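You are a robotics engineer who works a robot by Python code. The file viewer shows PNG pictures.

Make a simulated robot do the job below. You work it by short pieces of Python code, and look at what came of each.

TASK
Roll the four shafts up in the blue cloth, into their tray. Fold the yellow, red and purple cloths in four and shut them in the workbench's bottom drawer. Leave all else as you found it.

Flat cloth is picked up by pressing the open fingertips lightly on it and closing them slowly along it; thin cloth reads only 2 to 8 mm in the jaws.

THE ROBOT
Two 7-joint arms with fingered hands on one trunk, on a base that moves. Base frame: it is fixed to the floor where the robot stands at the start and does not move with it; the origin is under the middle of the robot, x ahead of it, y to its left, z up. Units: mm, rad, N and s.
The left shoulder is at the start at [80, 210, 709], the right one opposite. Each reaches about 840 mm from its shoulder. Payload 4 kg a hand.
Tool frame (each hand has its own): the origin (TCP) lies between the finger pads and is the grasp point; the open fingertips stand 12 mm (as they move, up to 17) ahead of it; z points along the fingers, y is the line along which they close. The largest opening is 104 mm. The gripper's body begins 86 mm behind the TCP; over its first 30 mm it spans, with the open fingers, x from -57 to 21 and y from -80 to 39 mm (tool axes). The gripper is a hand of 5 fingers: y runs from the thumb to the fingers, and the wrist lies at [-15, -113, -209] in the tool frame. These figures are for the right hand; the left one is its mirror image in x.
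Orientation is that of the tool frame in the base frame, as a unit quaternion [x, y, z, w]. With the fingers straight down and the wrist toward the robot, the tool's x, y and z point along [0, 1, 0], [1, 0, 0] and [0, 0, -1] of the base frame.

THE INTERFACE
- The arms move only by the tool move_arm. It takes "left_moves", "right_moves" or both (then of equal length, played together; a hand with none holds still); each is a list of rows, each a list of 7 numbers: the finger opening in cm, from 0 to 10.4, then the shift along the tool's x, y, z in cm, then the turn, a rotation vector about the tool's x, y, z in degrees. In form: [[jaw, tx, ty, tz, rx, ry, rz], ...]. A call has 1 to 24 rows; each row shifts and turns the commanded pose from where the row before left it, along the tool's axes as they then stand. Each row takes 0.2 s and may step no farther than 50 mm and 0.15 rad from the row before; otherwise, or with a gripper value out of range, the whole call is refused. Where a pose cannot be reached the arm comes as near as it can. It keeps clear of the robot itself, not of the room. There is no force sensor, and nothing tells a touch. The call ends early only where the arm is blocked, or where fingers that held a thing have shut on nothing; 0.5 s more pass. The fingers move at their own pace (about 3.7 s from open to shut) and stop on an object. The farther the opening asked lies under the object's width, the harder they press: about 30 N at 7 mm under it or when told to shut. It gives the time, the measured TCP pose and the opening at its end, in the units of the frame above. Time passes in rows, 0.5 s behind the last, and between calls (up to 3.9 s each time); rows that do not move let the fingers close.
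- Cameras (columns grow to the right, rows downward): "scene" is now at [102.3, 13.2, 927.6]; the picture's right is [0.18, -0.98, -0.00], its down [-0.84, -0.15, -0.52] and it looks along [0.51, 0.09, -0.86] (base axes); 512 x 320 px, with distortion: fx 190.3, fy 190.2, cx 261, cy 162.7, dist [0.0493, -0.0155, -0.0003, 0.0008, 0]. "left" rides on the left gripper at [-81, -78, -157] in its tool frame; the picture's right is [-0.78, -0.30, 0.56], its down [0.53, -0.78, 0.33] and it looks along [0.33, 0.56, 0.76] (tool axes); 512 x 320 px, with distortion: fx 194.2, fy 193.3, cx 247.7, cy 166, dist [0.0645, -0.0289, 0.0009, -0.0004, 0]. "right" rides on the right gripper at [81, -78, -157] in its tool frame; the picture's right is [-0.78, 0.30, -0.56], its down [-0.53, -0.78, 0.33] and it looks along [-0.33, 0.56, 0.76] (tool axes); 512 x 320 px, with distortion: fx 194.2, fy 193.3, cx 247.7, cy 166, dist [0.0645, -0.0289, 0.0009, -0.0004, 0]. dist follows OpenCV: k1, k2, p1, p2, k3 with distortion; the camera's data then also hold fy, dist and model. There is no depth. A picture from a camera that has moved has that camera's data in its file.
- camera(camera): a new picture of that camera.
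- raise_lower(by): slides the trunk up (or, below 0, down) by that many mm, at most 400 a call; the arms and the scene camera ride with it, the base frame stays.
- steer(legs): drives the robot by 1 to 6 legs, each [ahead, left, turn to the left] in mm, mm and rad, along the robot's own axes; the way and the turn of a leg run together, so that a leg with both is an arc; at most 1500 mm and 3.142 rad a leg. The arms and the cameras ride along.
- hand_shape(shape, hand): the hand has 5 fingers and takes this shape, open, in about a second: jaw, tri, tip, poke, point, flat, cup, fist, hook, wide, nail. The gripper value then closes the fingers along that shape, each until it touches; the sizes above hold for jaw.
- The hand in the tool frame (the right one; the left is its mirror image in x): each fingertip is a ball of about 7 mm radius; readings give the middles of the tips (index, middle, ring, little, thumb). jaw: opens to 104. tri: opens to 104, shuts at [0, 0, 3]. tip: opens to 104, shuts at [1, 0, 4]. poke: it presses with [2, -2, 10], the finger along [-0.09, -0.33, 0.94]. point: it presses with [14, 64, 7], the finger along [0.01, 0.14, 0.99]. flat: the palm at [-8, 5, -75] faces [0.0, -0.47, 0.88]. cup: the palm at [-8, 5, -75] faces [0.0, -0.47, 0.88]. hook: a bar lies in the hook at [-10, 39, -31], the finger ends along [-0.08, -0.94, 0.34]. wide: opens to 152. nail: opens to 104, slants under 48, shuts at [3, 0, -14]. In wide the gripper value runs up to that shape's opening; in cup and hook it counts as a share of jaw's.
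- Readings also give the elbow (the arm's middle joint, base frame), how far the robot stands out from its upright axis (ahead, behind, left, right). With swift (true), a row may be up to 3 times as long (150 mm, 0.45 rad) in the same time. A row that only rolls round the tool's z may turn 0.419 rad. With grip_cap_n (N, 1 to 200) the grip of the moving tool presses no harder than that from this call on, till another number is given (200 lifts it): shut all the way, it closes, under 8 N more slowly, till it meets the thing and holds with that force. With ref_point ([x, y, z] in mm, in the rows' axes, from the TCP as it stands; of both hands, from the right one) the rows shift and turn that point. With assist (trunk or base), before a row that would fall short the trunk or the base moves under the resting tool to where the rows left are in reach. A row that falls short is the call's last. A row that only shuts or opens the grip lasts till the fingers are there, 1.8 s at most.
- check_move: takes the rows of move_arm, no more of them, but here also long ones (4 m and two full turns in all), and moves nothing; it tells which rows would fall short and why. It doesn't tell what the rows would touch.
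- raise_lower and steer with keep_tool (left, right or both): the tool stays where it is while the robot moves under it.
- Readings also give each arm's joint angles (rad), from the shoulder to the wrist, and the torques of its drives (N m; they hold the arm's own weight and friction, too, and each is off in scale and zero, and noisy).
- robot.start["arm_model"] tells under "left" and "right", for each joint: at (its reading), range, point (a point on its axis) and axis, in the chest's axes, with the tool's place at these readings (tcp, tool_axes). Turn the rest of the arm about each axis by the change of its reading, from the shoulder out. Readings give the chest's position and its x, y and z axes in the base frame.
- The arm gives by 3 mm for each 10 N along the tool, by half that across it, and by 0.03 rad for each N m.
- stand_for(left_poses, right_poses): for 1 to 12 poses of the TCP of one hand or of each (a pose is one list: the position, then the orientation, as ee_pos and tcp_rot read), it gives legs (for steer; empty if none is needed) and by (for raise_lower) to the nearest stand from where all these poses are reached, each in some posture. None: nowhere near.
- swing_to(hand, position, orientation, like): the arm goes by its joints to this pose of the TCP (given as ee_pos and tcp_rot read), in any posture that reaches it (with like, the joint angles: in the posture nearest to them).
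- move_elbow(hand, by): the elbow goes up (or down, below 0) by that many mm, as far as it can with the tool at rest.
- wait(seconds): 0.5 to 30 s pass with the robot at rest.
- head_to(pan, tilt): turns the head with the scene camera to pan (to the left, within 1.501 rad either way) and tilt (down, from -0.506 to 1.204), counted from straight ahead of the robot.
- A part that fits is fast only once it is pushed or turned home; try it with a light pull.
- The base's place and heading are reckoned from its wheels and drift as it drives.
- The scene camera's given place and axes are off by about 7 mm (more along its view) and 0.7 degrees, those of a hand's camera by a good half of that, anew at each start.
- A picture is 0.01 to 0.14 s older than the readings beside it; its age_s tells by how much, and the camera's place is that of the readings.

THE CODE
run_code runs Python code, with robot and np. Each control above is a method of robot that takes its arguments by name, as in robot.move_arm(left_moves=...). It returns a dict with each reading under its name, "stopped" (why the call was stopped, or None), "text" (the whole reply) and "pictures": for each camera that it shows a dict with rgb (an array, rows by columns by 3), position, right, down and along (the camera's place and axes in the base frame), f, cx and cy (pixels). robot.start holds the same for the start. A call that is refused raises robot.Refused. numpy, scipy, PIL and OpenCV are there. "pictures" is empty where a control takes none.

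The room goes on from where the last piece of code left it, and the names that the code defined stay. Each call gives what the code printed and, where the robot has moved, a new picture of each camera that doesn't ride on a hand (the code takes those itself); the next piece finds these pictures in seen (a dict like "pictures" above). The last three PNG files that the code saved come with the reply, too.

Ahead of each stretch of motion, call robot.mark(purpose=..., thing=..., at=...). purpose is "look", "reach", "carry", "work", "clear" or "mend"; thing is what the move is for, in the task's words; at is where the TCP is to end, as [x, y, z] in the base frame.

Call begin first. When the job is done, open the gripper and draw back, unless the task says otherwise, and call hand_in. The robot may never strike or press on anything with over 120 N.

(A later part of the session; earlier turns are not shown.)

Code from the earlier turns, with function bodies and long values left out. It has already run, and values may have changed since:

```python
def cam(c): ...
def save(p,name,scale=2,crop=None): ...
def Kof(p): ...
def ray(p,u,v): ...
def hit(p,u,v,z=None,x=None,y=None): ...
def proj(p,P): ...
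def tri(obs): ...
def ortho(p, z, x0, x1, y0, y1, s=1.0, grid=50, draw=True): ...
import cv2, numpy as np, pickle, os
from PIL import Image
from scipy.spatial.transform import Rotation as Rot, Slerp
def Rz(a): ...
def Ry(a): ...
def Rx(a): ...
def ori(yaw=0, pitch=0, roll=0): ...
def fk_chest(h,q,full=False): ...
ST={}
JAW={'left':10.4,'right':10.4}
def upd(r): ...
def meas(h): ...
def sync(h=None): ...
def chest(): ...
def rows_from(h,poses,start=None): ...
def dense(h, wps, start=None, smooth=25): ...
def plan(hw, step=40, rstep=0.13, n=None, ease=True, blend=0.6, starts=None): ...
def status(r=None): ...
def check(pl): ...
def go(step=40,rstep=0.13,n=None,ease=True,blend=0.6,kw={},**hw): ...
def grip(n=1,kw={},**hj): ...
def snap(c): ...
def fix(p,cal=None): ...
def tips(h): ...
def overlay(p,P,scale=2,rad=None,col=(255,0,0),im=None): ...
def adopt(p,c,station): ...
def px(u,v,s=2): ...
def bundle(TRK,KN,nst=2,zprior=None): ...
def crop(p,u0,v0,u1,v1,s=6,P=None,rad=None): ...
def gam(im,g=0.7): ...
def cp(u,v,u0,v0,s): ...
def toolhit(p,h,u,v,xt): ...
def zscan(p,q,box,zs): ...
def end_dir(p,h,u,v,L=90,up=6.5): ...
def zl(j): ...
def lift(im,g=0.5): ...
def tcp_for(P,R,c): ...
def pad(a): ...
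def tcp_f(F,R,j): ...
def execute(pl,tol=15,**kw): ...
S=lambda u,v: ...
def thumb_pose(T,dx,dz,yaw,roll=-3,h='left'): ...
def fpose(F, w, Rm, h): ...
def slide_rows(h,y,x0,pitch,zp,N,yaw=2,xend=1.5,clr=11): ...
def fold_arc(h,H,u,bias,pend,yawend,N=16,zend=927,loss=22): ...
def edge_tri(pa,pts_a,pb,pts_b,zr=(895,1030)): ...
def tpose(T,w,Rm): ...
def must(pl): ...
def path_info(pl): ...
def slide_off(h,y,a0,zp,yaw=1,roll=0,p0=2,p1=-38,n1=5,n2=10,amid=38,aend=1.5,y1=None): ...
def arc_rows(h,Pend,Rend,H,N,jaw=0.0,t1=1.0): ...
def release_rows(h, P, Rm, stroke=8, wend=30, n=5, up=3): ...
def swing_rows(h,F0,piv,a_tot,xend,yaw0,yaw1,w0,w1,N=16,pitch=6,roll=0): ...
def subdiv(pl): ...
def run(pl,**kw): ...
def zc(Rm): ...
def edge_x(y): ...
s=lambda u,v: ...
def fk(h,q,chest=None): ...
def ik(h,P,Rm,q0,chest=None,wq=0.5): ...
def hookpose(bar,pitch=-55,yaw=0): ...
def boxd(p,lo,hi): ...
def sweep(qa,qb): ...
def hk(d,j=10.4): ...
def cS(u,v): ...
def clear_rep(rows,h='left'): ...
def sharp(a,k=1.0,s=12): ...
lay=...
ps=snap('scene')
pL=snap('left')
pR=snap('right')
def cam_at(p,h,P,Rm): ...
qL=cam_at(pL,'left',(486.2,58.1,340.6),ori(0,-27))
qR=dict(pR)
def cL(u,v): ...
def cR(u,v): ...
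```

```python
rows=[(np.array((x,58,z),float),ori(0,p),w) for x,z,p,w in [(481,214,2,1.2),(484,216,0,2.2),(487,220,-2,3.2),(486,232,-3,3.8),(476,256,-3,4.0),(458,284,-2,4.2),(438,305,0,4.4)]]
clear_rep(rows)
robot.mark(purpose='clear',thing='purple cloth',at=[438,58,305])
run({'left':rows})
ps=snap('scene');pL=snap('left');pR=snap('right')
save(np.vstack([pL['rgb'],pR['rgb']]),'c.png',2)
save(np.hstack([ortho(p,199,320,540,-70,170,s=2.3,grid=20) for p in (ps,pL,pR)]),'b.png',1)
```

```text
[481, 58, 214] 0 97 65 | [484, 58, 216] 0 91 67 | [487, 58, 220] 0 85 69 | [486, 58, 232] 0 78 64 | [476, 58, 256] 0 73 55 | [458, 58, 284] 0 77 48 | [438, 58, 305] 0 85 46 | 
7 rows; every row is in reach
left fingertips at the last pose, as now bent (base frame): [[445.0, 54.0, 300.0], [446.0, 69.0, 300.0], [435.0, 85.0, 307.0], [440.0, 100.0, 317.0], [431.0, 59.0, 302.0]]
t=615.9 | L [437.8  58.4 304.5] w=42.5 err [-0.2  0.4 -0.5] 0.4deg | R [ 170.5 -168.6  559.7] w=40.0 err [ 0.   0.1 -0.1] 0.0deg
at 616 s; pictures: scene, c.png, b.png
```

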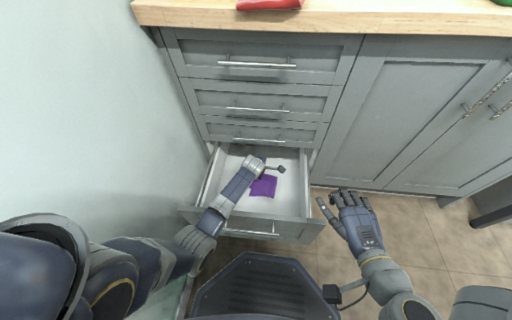

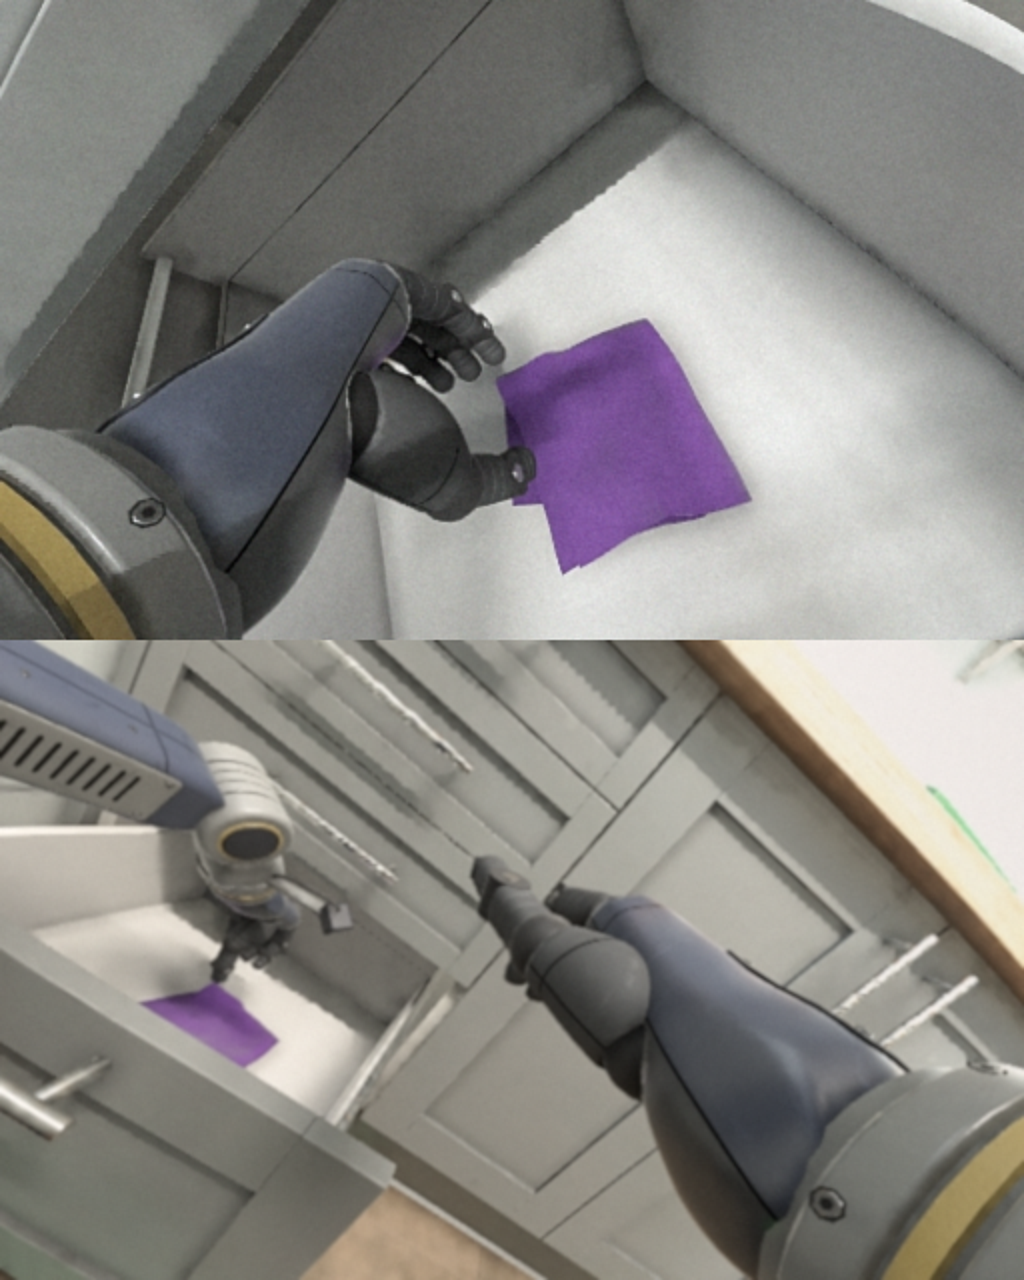

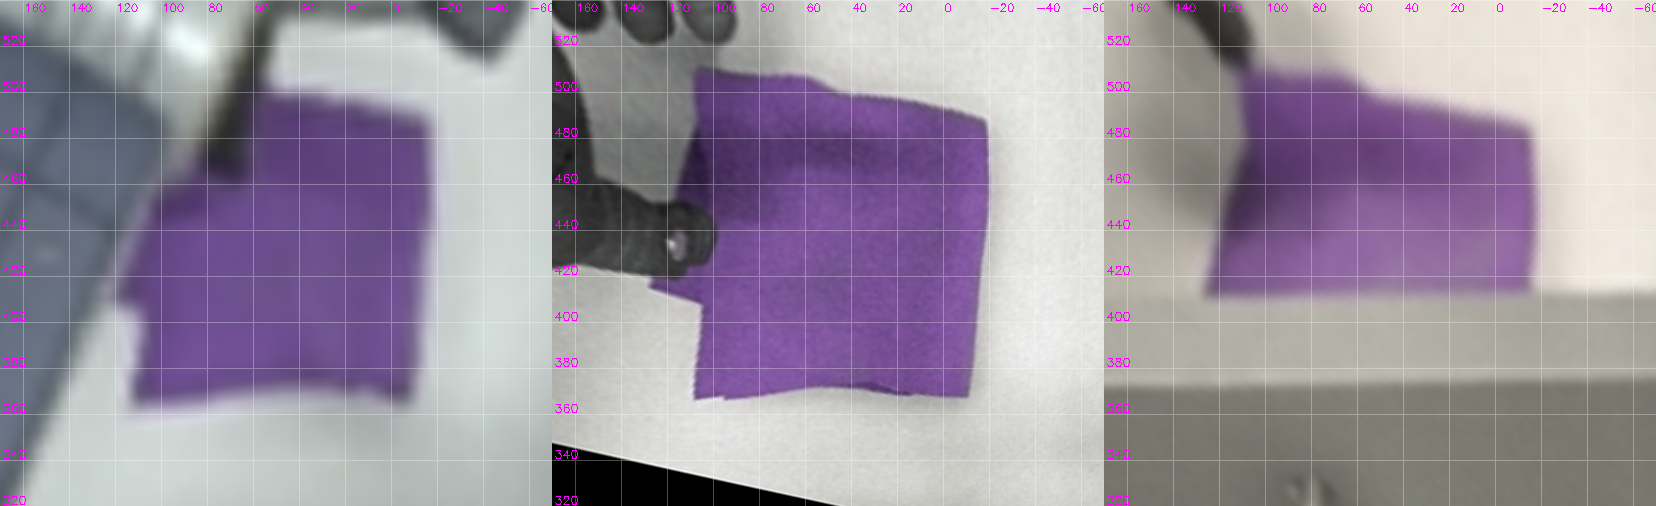

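```python
save(ortho(pL,196,350,450,60,160,s=8,grid=10),'a.png',1)
def ti_pose(T,I,z,pitch=0,roll=2):
    d=np.array(I,float)-np.array(T,float);D=np.linalg.norm(d);L=np.sqrt(D*D-36);w=L-15.8
    yaw=np.degrees(np.arctan2(d[1],d[0])+np.arctan2(6,L))
    return tpose((T[0],T[1],z),w,ori(yaw,pitch,roll))
T=(375,100)
rows=[ti_pose(T,I,199) for I in [(422,118),(412,117.5),(402,117),(393,116)]]
print([(np.round(r[0]).tolist(),round(r[2],2),round(np.degrees(np.arctan2(r[1][1,1],r[1][0,1])))) for r in rows])
_c=list(ST['chest position'])
for zs in (860,875,890):
    ST['chest position']=[_c[0],_c[1],zs];print(zs);clear_rep(rows)
ST['chest position']=_c
```

```text
[([398.0, 112.0, 202.0], np.float64(3.42), 28), ([392.0, 111.0, 202.0], np.float64(2.47), 34), ([387.0, 111.0, 202.0], np.float64(1.55), 43), ([382.0, 110.0, 202.0], np.float64(0.75), 56)]
860
[398, 112, 202] 0 46 139 | [392, 111, 202] 0 47 142 | [387, 111, 202] 0 55 141 | [382, 110, 202] 5 70 136 | 
875
[398, 112, 202] 0 57 139 | [392, 111, 202] 0 60 142 | [387, 111, 202] 4 64 141 | [382, 110, 202] 14 71 136 | 
890
[398, 112, 202] 7 63 139 | [392, 111, 202] 9 63 142 | [387, 111, 202] 14 65 141 | [382, 110, 202] 24 72 136 |
at 616 s; pictures: a.png
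```

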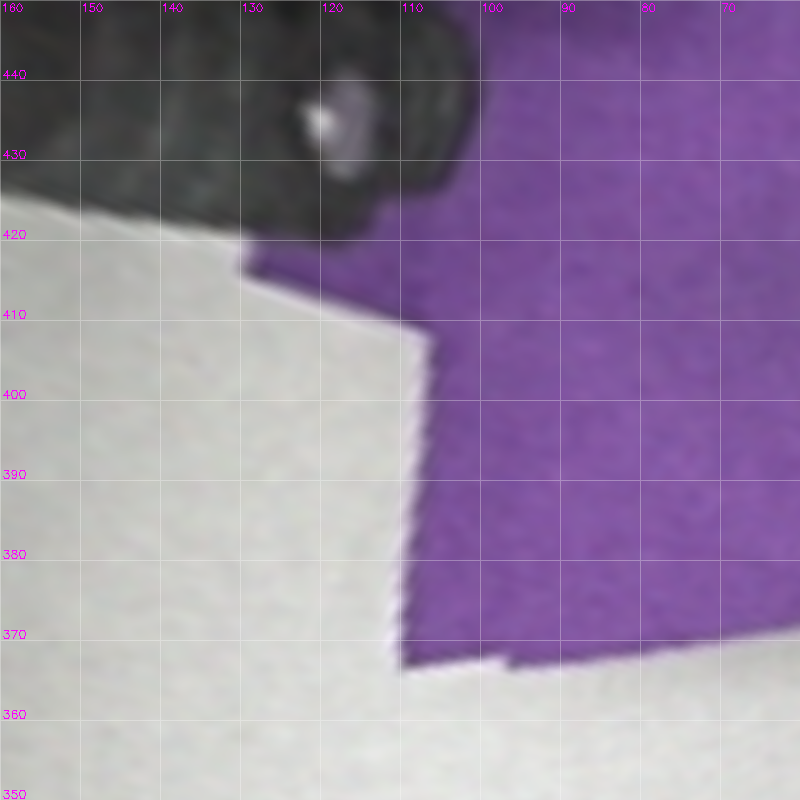

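```python
T=(374,91)
Is=[(423,118),(416,117.7),(409,117.4),(402,117),(395,116.5)]
rows=[ti_pose(T,I,199) for I in Is]
print([(np.round(r[0]).tolist(),round(r[2],2),round(np.degrees(np.arctan2(r[1][1,1],r[1][0,1])))) for r in rows])
_c=list(ST['chest position'])
for zs in (835,845,855):
    ST['chest position']=[_c[0],_c[1],zs];print(zs);clear_rep(rows)
ST['chest position']=_c
# forearm half-width from the right camera's picture
q=np.array(ST['left_joint angles']);pts=fk('left',q)[2];E,W=pts[3],pts[5]
im=cv2.resize(pR['rgb'],None,fx=3,fy=3,interpolation=cv2.INTER_CUBIC)
for t in (0.4,0.6,0.8,1.0):
    c=E+(W-E)*t;uv=proj(pR,np.array([c]))[0];dist=np.linalg.norm(c-np.array(pR['position']))
    ax=(W-E)/np.linalg.norm(W-E);n=np.cross(ax,c-np.array(pR['position']));n/=np.linalg.norm(n)
    for r_,col in ((30,(0,255,0)),(40,(255,0,0))):
        for sgn in (1,-1):
            u=proj(pR,np.array([c+sgn*r_*n]))[0];cv2.circle(im,(int(u[0]*3+1),int(u[1]*3+1)),3,col,-1)
save(im[:600,:700],'a.png',1.3)
```

```text
[([397.0, 107.0, 202.0], np.float64(3.98), 35), ([394.0, 107.0, 202.0], np.float64(3.36), 39), ([390.0, 107.0, 202.0], np.float64(2.76), 45), ([386.0, 106.0, 202.0], np.float64(2.19), 52), ([382.0, 106.0, 202.0], np.float64(1.67), 61)]
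835
[397, 107, 202] 0 38 137 | [394, 107, 202] 0 40 138 | [390, 107, 202] 0 43 138 | [386, 106, 202] 0 51 136 | [382, 106, 202] 0 67 132 | 
845
[397, 107, 202] 0 44 137 | [394, 107, 202] 0 46 138 | [390, 107, 202] 0 51 138 | [386, 106, 202] 0 60 136 | [382, 106, 202] 3 73 132 | 
855
[397, 107, 202] 0 51 137 | [394, 107, 202] 0 54 138 | [390, 107, 202] 0 59 138 | [386, 106, 202] 1 69 136 | [382, 106, 202] 9 74 132 |
at 616 s; pictures: a.png
```

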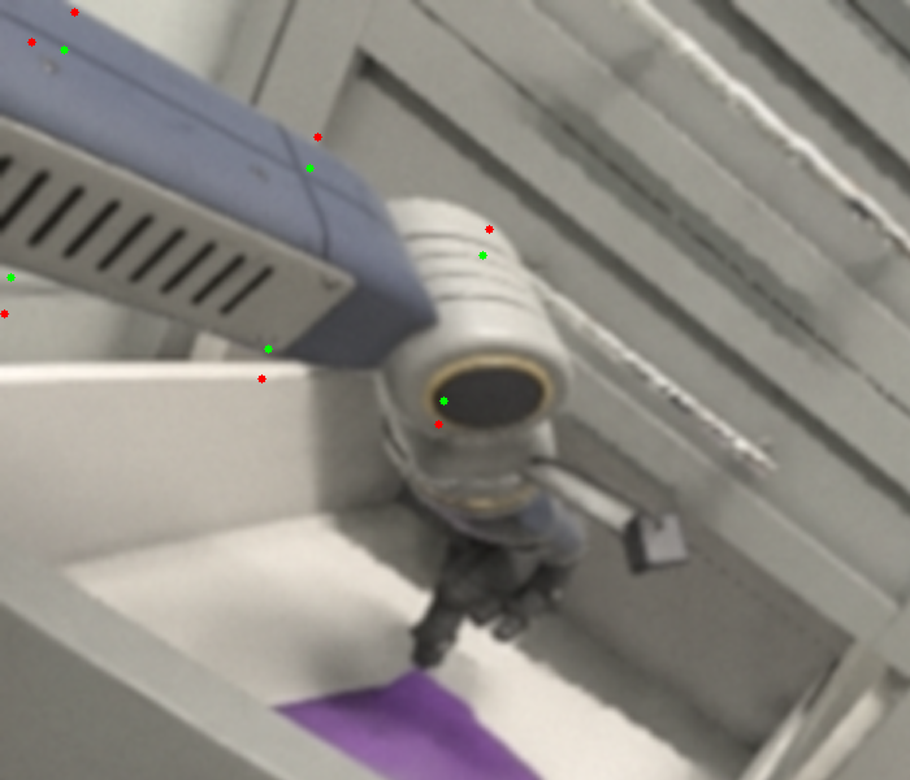

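```python
robot.mark(purpose='mend',thing='purple cloth',at=[397,107,202])
upd(robot.raise_lower(by=30,keep_tool='left'));sync()
hv=ti_pose(T,(423,118),214,pitch=2)
rows=plan({'left':[(hv[0]+[4,-6,28],ori(30,3,2),hv[2]),hv]},n=7)['left']+[ti_pose(T,(423,118),205,pitch=1),ti_pose(T,(423,118),199.5,pitch=0.5)]
clear_rep(rows)
run({'left':rows})
ps=snap('scene');pL=snap('left');pR=snap('right')
print(np.round(tips('left'),1),ST['left_elbow'],ST['left_joint angles'])
save(np.vstack([pL['rgb'],pR['rgb']]),'c.png',2)
```

```text
[434, 62, 298] 0 95 53 | [427, 71, 287] 0 88 65 | [420, 79, 275] 0 81 77 | [413, 88, 263] 0 75 88 | [406, 96, 251] 0 69 99 | [400, 104, 231] 0 60 112 | [397, 107, 216] 0 54 123 | [397, 107, 208] 0 50 131 | [397, 107, 203] 0 48 136 | 
9 rows; every row is in reach
left fingertips at the last pose, as now bent (base frame): [[425.0, 119.0, 199.0], [415.0, 133.0, 199.0], [406.0, 147.0, 204.0], [400.0, 160.0, 216.0], [373.0, 90.0, 200.0]]
t=619.4 | L [397.2 107.7 203.5] w=40.3 err [-0.2  0.5  0.9] 0.2deg | R [ 170.3 -168.7  589.3] w=40.0 err [-0.1 -0.1  0.2] 0.0deg 
[[423.5 117.8 198.8]
 [413.3 132.3 200. ]
 [404.5 144.4 204.3]
 [397.7 159.9 216.7]
 [374.2  91.3 200.7]] [74.0, 154.0, 583.0] [-0.318, 0.545, -0.216, 0.37, -0.71, -0.77, 1.604]
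at 619 s; pictures: scene, c.png
```

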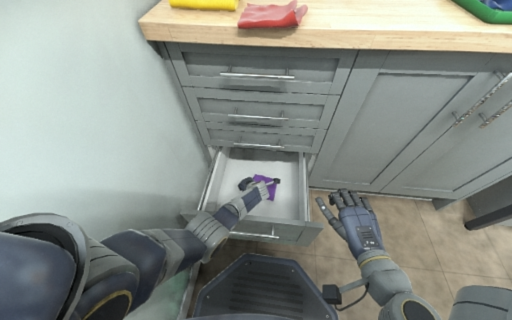

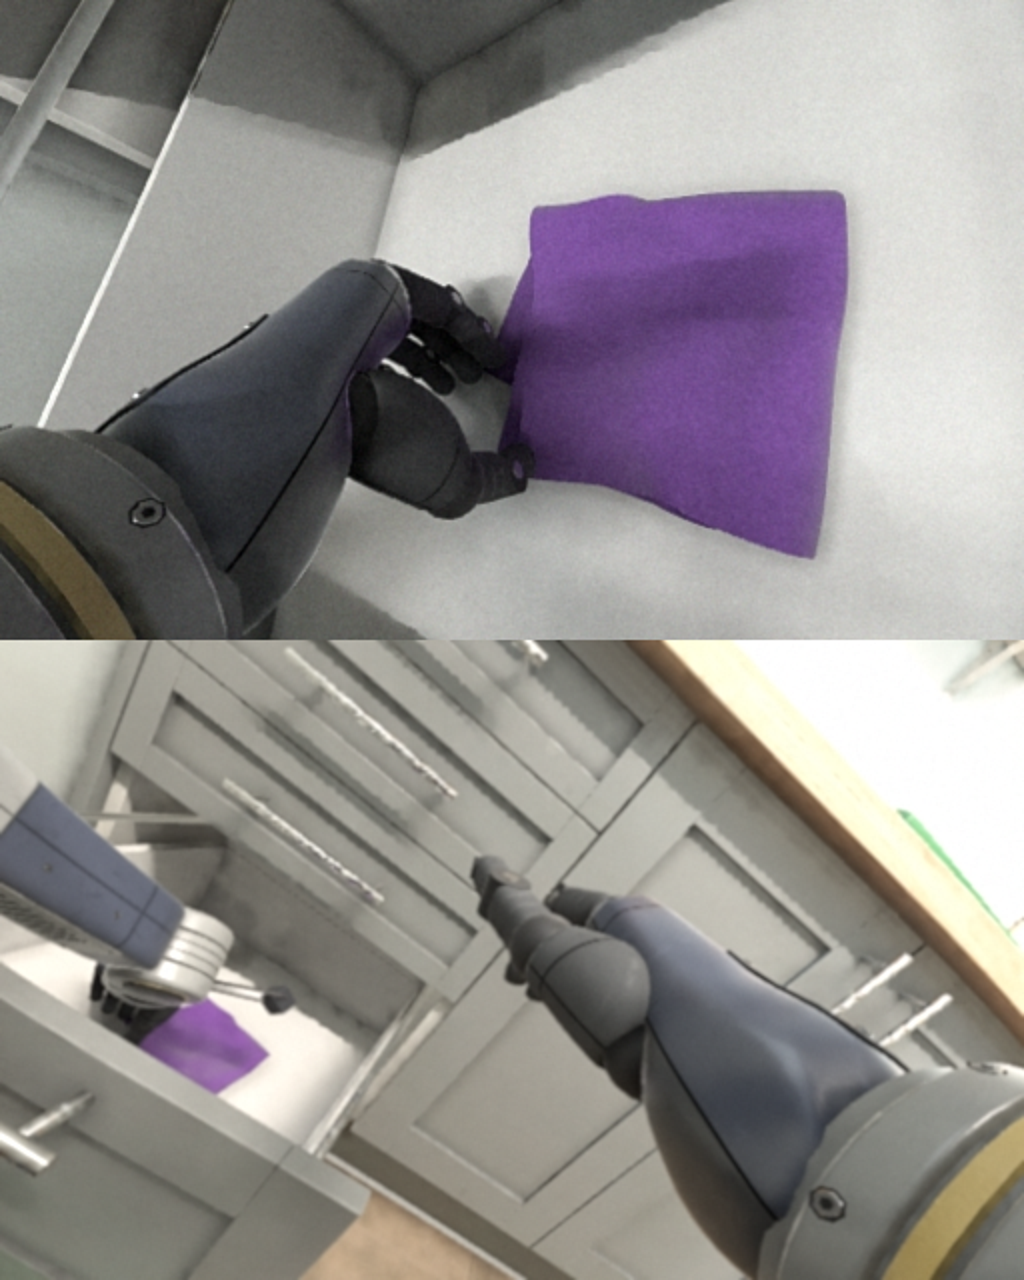

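```python
Is=[(423,118),(419,118),(413,118),(407,118),(401,118),(397,118)]
rows=[ti_pose(T,I,196.5,pitch=-1.5) for I in Is]
clear_rep(rows)
run({'left':rows})
ps=snap('scene');pL=snap('left');pR=snap('right')
print(np.round(tips('left'),1),ST['left_elbow'],ST['left_joint angles'])
save(np.vstack([pL['rgb'],pR['rgb']]),'c.png',2)
save(ortho(pL,197,330,540,-50,160,s=4,grid=20),'b.png',1)
```

```text
[397, 107, 201] 0 42 142 | [395, 107, 201] 0 44 143 | [392, 107, 201] 0 48 144 | [389, 107, 200] 0 55 142 | [385, 107, 200] 3 64 140 | [383, 106, 200] 7 67 137 | 
6 rows; left hand would fall short: row 6 (row 6: joint 4 at its end (1 is at the shoulder); short by 2.0 mm and 0.087 rad; the last pose is in reach with the trunk moved by -100.0 mm; with assist the robot looks for a place from which the rows are in reach)
left fingertips at the last pose, as now bent (base frame): [[403.0, 127.0, 197.0], [388.0, 135.0, 198.0], [375.0, 144.0, 202.0], [362.0, 154.0, 215.0], [369.0, 82.0, 197.0]]
Traceback (most recent call last):
  File "code250", line 5, in <module>
    run({'left':rows})
    ~~~^^^^^^^^^^^^^^^
  File "code132", line 13, in run
    pl=subdiv(pl);must(pl)
                  ~~~~^^^^
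  File "code111", line 4, in must
    if not r['text'].startswith('every row is in reach'): raise RuntimeError('not in reach')
                                                          ^^^^^^^^^^^^^^^^^^^^^^^^^^^^^^^^^^
RuntimeError: not in reach
at 619 s; pictures: scene
```

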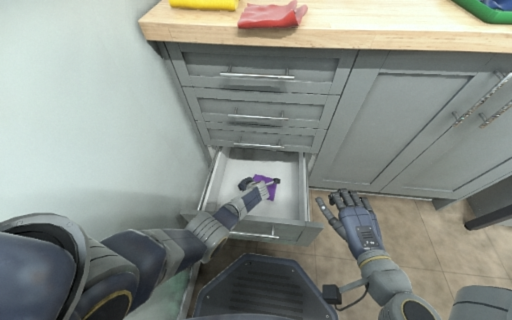

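```python
Is=[(423,118),(419,117.5),(413,116.7),(407,115.8),(401,114.8),(397,114)]
rows=[ti_pose(T,I,196.8,pitch=p) for I,p in zip(Is,(0,0,-0.5,-1.5,-2.5,-3))]
clear_rep(rows)
run({'left':rows})
ps=snap('scene');pL=snap('left');pR=snap('right')
print(np.round(tips('left'),1),ST['left_elbow'],ST['left_joint angles'])
save(np.vstack([pL['rgb'],pR['rgb']]),'c.png',2)
save(ortho(pL,197,330,540,-50,160,s=4,grid=20),'b.png',1)
```

```text
[397, 107, 200] 0 46 138 | [395, 107, 200] 0 47 140 | [392, 106, 200] 0 48 142 | [389, 106, 201] 0 51 143 | [386, 105, 201] 0 60 144 | [383, 104, 201] 5 61 143 | 
6 rows; every row is in reach
left fingertips at the last pose, as now bent (base frame): [[404.0, 124.0, 199.0], [390.0, 133.0, 199.0], [377.0, 143.0, 204.0], [365.0, 153.0, 216.0], [368.0, 82.0, 197.0]]
t=621.0 | L [383.3 105.6 202.9] w=19.4 err [-0.   1.1  1.8] 2.4deg | R [ 170.3 -168.7  589.3] w=40.0 err [-0.1 -0.1  0.2] 0.0deg 
[[395.9 113.3 200.6]
 [382.2 125.  200.9]
 [369.6 132.3 204.8]
 [359.1 141.9 217. ]
 [376.6  95.6 199.9]] [108.0, 115.0, 612.0] [-0.459, 0.723, -0.206, 0.033, -0.74, -0.906, 2.049]
at 621 s; pictures: scene, c.png, b.png
```

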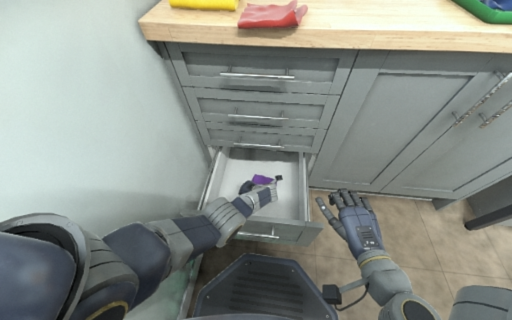

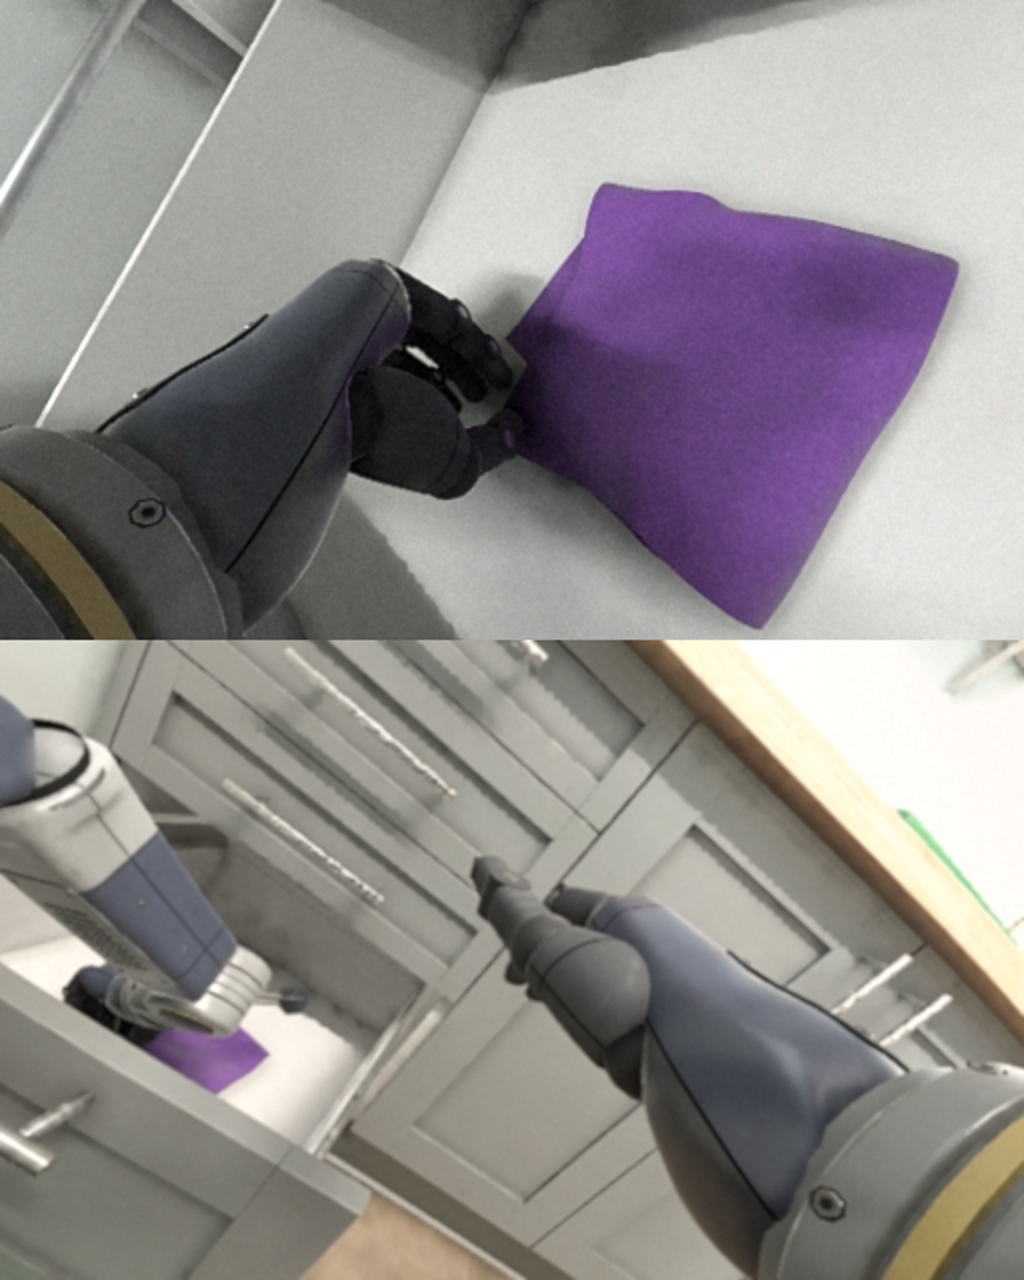

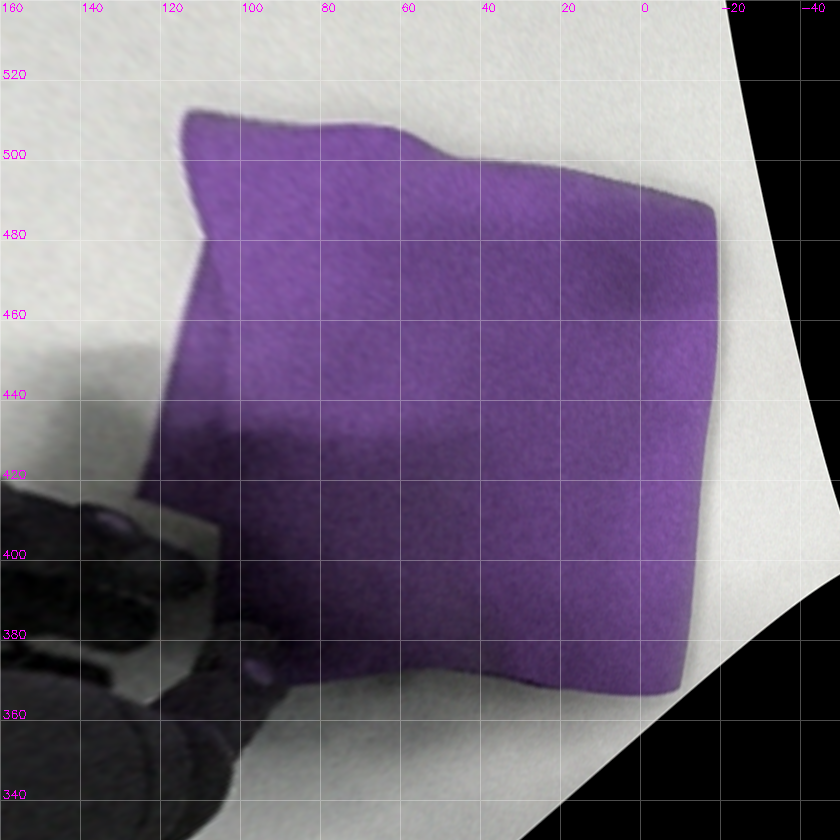

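```python
status()
import inspect
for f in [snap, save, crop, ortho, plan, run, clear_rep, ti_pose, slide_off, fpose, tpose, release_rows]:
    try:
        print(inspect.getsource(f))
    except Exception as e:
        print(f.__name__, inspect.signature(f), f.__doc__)
```

```text
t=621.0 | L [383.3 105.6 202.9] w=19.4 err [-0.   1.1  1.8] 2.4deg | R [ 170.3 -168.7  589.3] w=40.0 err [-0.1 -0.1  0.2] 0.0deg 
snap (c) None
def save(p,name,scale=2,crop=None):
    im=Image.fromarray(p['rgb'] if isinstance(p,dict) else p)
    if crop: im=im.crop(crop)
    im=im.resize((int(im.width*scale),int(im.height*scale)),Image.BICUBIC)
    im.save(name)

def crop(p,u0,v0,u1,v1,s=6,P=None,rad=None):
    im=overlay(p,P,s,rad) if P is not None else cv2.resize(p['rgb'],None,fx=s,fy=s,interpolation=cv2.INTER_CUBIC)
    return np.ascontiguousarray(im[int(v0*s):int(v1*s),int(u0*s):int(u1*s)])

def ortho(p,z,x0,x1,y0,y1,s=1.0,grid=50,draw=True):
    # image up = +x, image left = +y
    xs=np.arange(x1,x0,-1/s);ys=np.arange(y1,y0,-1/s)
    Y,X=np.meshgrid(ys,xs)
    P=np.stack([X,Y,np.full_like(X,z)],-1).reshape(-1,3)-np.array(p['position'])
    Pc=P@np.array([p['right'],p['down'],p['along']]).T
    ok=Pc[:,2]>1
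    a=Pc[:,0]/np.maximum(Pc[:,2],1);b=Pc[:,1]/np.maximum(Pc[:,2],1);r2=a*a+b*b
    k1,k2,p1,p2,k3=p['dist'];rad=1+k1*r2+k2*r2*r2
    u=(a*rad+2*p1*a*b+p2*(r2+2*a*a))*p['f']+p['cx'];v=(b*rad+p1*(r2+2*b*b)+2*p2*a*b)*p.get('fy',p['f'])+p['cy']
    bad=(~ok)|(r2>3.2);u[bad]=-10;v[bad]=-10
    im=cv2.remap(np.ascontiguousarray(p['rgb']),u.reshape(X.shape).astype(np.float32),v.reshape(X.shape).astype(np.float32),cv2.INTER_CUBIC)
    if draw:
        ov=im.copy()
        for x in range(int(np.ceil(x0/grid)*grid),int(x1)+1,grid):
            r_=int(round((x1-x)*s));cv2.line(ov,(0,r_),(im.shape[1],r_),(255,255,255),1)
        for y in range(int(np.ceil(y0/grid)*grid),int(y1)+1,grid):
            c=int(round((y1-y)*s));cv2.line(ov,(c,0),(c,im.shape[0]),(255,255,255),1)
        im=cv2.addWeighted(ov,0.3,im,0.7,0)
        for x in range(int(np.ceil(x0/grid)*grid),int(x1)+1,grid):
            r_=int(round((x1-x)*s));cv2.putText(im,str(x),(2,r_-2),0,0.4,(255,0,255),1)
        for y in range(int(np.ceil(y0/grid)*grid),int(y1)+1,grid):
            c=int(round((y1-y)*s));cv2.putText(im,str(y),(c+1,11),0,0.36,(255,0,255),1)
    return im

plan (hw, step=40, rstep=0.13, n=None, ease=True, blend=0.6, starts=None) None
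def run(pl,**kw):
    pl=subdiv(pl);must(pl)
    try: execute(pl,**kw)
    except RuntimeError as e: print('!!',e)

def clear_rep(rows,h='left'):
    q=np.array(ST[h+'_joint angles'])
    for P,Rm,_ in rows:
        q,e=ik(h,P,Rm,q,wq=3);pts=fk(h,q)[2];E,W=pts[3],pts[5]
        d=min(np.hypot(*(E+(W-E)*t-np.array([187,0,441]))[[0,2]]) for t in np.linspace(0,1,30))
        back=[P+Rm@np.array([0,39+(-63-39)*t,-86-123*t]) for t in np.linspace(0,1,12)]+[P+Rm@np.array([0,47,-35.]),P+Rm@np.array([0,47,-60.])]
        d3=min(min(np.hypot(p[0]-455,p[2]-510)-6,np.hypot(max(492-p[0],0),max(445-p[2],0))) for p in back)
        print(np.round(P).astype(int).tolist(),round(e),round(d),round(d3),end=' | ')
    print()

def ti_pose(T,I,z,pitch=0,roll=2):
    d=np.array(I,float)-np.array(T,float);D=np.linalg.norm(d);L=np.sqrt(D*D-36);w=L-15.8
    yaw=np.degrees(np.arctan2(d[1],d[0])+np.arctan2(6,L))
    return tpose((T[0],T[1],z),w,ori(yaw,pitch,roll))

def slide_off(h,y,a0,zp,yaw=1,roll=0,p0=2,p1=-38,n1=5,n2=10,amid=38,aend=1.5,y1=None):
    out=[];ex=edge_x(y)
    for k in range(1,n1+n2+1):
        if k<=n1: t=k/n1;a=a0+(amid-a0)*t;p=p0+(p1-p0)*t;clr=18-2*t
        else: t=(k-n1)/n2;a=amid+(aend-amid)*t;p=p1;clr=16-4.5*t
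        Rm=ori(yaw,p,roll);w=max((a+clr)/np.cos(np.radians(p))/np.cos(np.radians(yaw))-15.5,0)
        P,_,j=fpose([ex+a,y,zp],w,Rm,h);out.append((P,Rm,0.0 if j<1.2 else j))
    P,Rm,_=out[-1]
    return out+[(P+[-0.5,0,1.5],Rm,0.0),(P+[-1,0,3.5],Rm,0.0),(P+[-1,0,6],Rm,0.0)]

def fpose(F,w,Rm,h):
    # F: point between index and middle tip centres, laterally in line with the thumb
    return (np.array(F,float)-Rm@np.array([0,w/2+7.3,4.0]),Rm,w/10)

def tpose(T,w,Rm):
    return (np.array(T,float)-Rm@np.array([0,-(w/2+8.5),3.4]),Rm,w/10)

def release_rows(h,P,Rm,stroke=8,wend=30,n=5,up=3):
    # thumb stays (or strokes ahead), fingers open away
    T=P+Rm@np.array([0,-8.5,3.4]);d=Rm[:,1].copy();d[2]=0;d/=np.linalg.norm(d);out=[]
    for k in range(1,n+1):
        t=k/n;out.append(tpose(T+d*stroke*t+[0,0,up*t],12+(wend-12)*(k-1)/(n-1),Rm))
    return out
at 621 s; pictures: none, as the robot has not moved
```

```python
ps=snap('scene');pl_=snap('left')
save(ps,'a.png',2.2);save(pl_,'b.png',2.2)
Image.fromarray(ortho(ps,195,180,600,-140,290,2.0)).save('c.png')
print(tips('left'))
print({k:v for k,v in ST.items() if k not in('pictures','text')})
```

```text
[[395.924 113.307 200.578]
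 [382.155 124.956 200.869]
 [369.551 132.258 204.804]
 [359.091 141.949 217.002]
 [376.569  95.568 199.878]]
{'stopped': None, 't': 621.0, 'left_ee_pos': [383.3, 105.6, 202.9], 'left_tcp_rot': [0.315, 0.949, 0.029, -0.009], 'left_gripper_width': 19.4, 'left_shape': 'jaw', 'left_fingertips': [[-5.6, 13.6, 2.8], [12.4, 14.7, 3.2], [27.0, 13.2, -0.3], [41.6, 15.3, -11.9], [-0.7, -12.2, 2.4]], 'left_joint angles': [-0.459, 0.723, -0.206, 0.033, -0.74, -0.906, 2.049], 'left_joint torques': [-0.66, 15.32, -0.32, 5.23, -0.85, -0.37, 0.04], 'left_elbow': [108.0, 115.0, 612.0], 'right_ee_pos': [170.3, -168.7, 589.3], 'right_tcp_rot': [0.601, 0.741, 0.234, 0.187], 'right_gripper_width': 40.0, 'right_shape': 'hook', 'right_fingertips': [[8.0, 32.9, -16.0], [-10.1, 37.4, -10.0], [-27.9, 31.0, -15.5], [-46.3, 20.9, -30.0], [48.8, 47.8, -40.2]], 'right_joint angles': [-0.937, -1.152, 0.127, 2.485, -1.237, -0.627, 1.541], 'right_joint torques': [-0.21, -5.22, 0.86, 6.57, -0.71, 0.02, 0.03], 'right_elbow': [-228.0, -453.0, 746.0], 'trunk travel left (down, up)': [-225.0, 615.0], 'robot x, y, heading': [-136.9, -20.6, 0.002], 'stands out': [560.0, 270.0, 300.0, 510.0], 'chest position': [-137.4, -17.8, 850.1], 'chest axes': [[1.0, -0.0006, -0.0015], [0.0006, 1.0, 0.0009], [0.0015, -0.0009, 1.0]], 'head pan, tilt': [0.12, 0.949], "right joints allow a turn about the tool's z of": [1.571, 0.0], "left joints allow a turn about the tool's z of": [0.873, 0.0]}
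at 621 s; pictures: a.png, b.png, c.png
```

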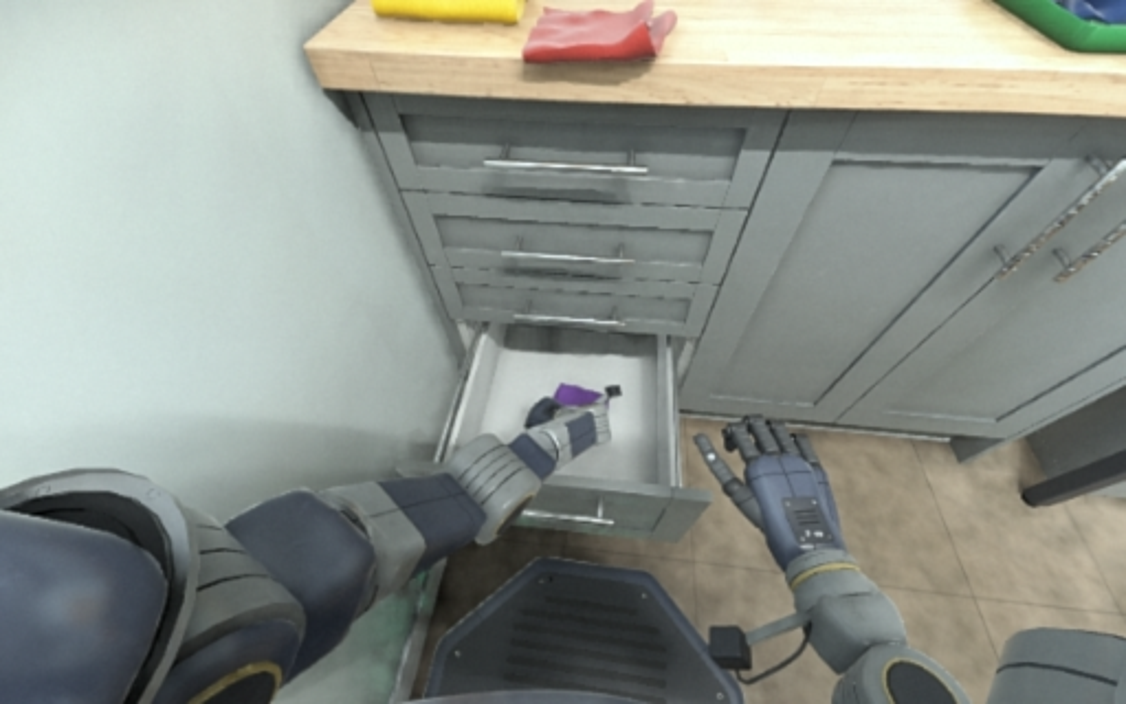

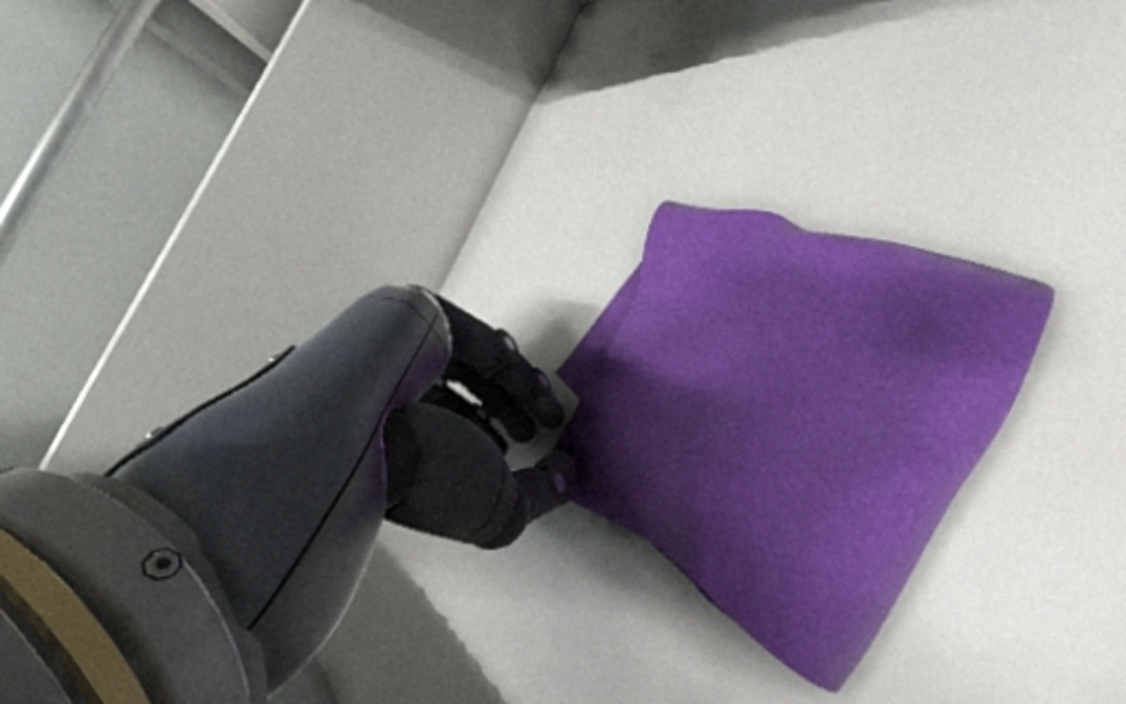

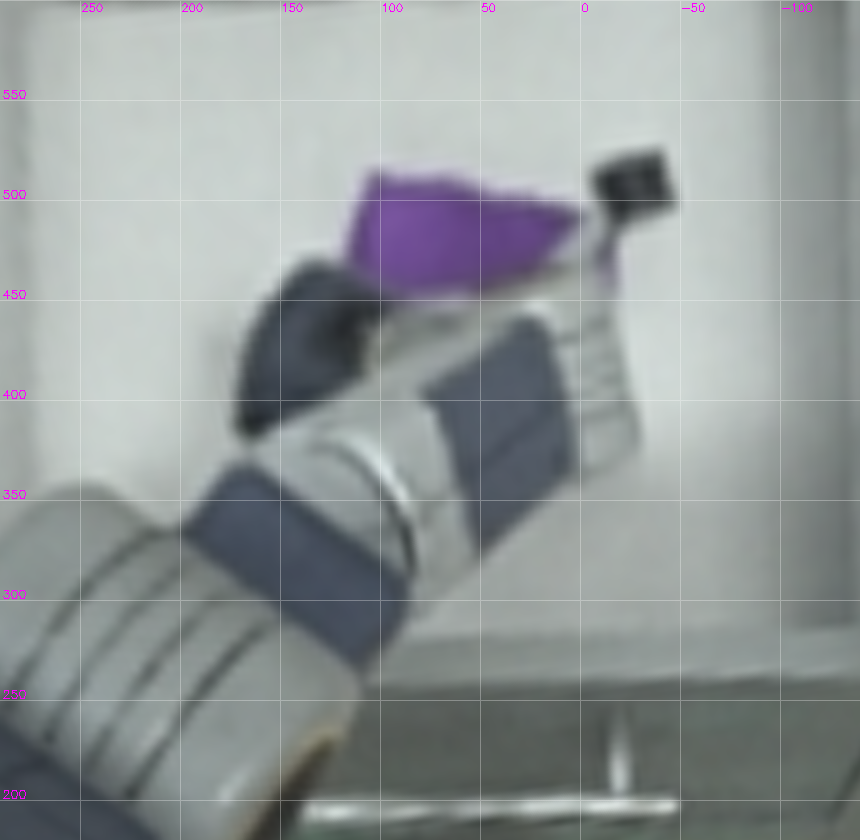

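```python
im=ortho(pl_,194,330,540,-50,170,4.0,grid=20)
g=np.clip((im/255.)**0.6*255,0,255).astype(np.uint8)
Image.fromarray(g).save('c.png')
c=crop(pl_,220,70,500,320,4);c=np.clip((c/255.)**0.55*255,0,255).astype(np.uint8)
Image.fromarray(c).save('b.png')
```

```text
at 621 s; pictures: c.png, b.png
```

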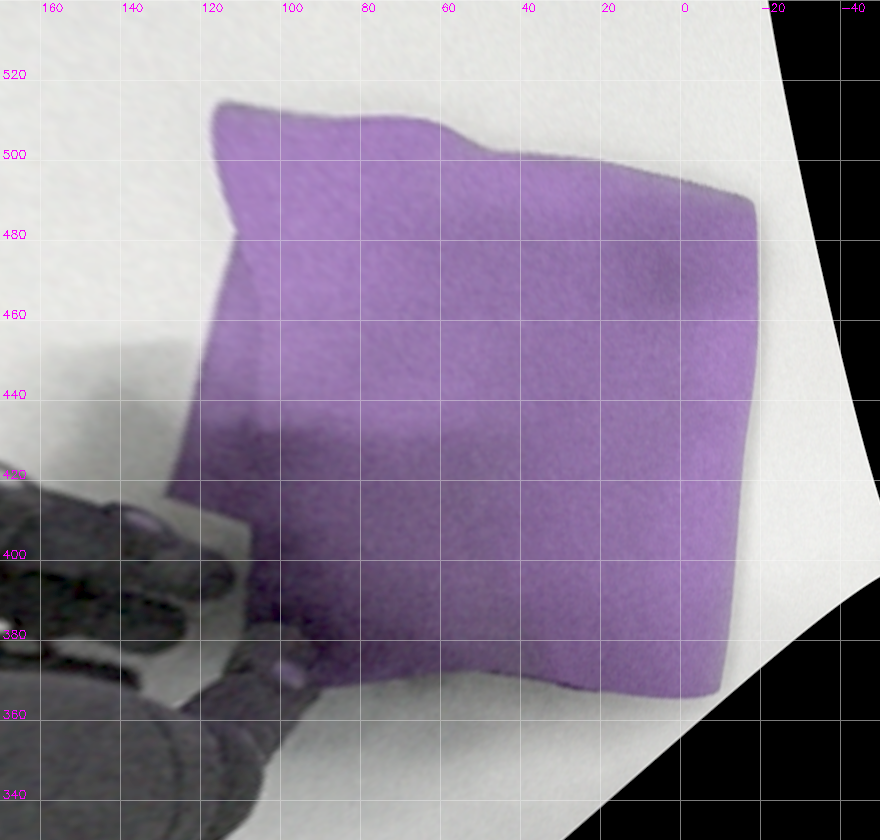

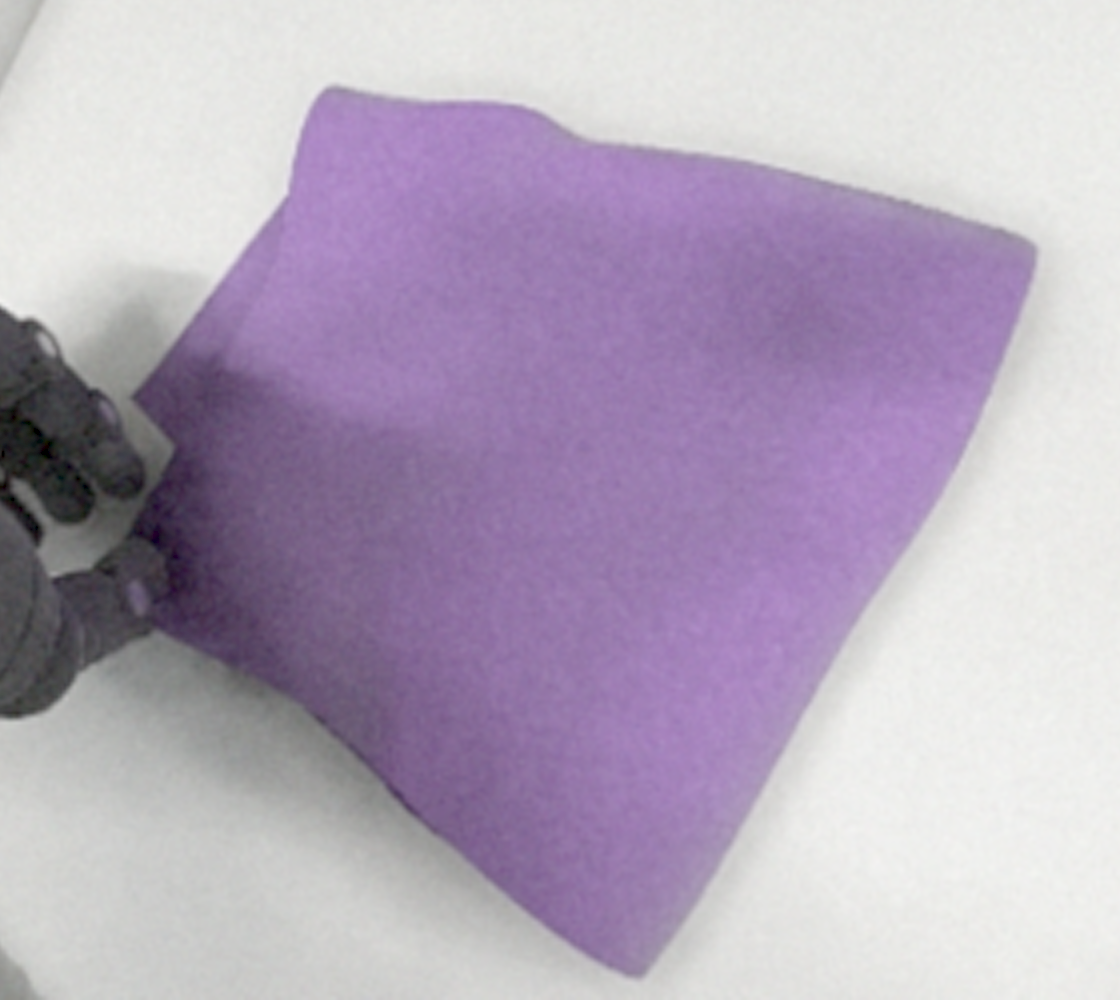

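```python
T=(372.5,90)
def tt(P,Rm,j):
    w=j*10
    return np.round(P+Rm@np.array([-5.8,w/2+4.5,3.2]),1),np.round(P+Rm@np.array([12,w/2+5.3,3.5]),1),np.round(P+Rm@np.array([-0.5,-(w/2+3),2.4]),1)
print(np.array(ST['left_fingertips']),ST['left_gripper_width'],JAW)
rows=[ti_pose(T,(410,116),210,0,2),ti_pose(T,(426,117),211,3,3),ti_pose(T,(426,117),203,3,3),ti_pose(T,(426,117),197.5,3,3),ti_pose(T,(412,115),197.5,3.5,3),ti_pose(T,(398,112),197.5,4,3)]
for r in rows: print(np.round(r[0],1),round(r[2],2),tt(*r))
clear_rep(rows)
```

```text
[[ -5.6  13.6   2.8]
 [ 12.4  14.7   3.2]
 [ 27.   13.2  -0.3]
 [ 41.6  15.3 -11.9]
 [ -0.7 -12.2   2.4]] 19.4 {'left': np.float64(1.616873472629156), 'right': 10.4}
[389.8 105.5 213.4] 2.94 (array([407.8, 114.3, 210. ]), array([396.4, 128. , 210.3]), array([376.9,  93.3, 211. ]))
[398.4 106.3 212.8] 4.38 (array([423.5, 115.6, 207.9]), array([414.6, 131.1, 208.5]), array([377.5,  92.5, 211.7]))
[398.4 106.3 204.8] 4.38 (array([423.5, 115.6, 199.9]), array([414.6, 131.1, 200.5]), array([377.5,  92.5, 203.7]))
[398.4 106.3 199.3] 4.38 (array([423.5, 115.6, 194.4]), array([414.6, 131.1, 195. ]), array([377.5,  92.5, 198.2]))
[391.  105.2 199.4] 3.06 (array([409.7, 113.3, 194.7]), array([398.9, 127.5, 195.3]), array([377.1,  93.1, 198.1]))
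[383.6 103.4 199.7] 1.73 (array([396. , 109.9, 195.3]), array([382.7, 121.7, 195.9]), array([376.4,  94. , 198.1]))
[390, 106, 213] 0 51 132 | [398, 106, 213] 0 56 121 | [398, 106, 205] 0 55 127 | [398, 106, 199] 0 55 130 | [391, 105, 199] 0 58 131 | [384, 103, 200] 0 71 129 |
at 621 s; pictures: none, as the robot has not moved
```

```python
T=(372.5,90)
robot.mark(purpose='mend',thing='purple cloth',at=[398,106,200])
rows=[ti_pose(T,(399,113),206,-1,3),ti_pose(T,(404,115),211,0,4),ti_pose(T,(411,116),213,1,5),ti_pose(T,(418,117),213,2,6),ti_pose(T,(424,117),211,3,6),ti_pose(T,(427,117),207,3,6),ti_pose(T,(427,117),202,3,6),ti_pose(T,(427,117),197.8,3,6)]
clear_rep(rows)
run({'left':rows})
status();print(tips('left'));print(ST['left_joint angles'])
pl_=snap('left')
im=ortho(pl_,194,330,540,-50,170,4.0,grid=20)
Image.fromarray(np.clip((im/255.)**0.6*255,0,255).astype(np.uint8)).save('c.png')
```

```text
[384, 104, 210] 0 61 134 | [387, 105, 214] 0 61 127 | [390, 105, 216] 0 61 123 | [394, 106, 215] 0 63 119 | [397, 106, 213] 0 63 118 | [399, 106, 209] 0 62 121 | [399, 106, 204] 0 62 124 | [399, 106, 200] 0 63 126 | 
8 rows; every row is in reach
left fingertips at the last pose, as now bent (base frame): [[414.0, 108.0, 197.0], [407.0, 123.0, 198.0], [398.0, 136.0, 203.0], [393.0, 149.0, 216.0], [389.0, 100.0, 200.0]]
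t=622.9 | L [399.5 106.2 201.5] w=43.6 err [0.5 0.1 1.9] 2.7deg | R [ 170.4 -168.7  589.3] w=40.0 err [ 0.  -0.1  0.2] 0.0deg 
t=622.9 | L [399.5 106.2 201.5] w=43.6 err [0.5 0.1 1.9] 2.7deg | R [ 170.4 -168.7  589.3] w=40.0 err [ 0.  -0.1  0.2] 0.0deg 
[[427.111 115.069 195.783]
 [418.715 129.923 197.03 ]
 [412.366 144.842 203.51 ]
 [409.286 157.542 215.966]
 [373.142  92.036 200.427]]
[-0.319, 0.602, -0.202, 0.29, -0.658, -0.742, 1.44]
at 623 s; pictures: scene, c.png
```

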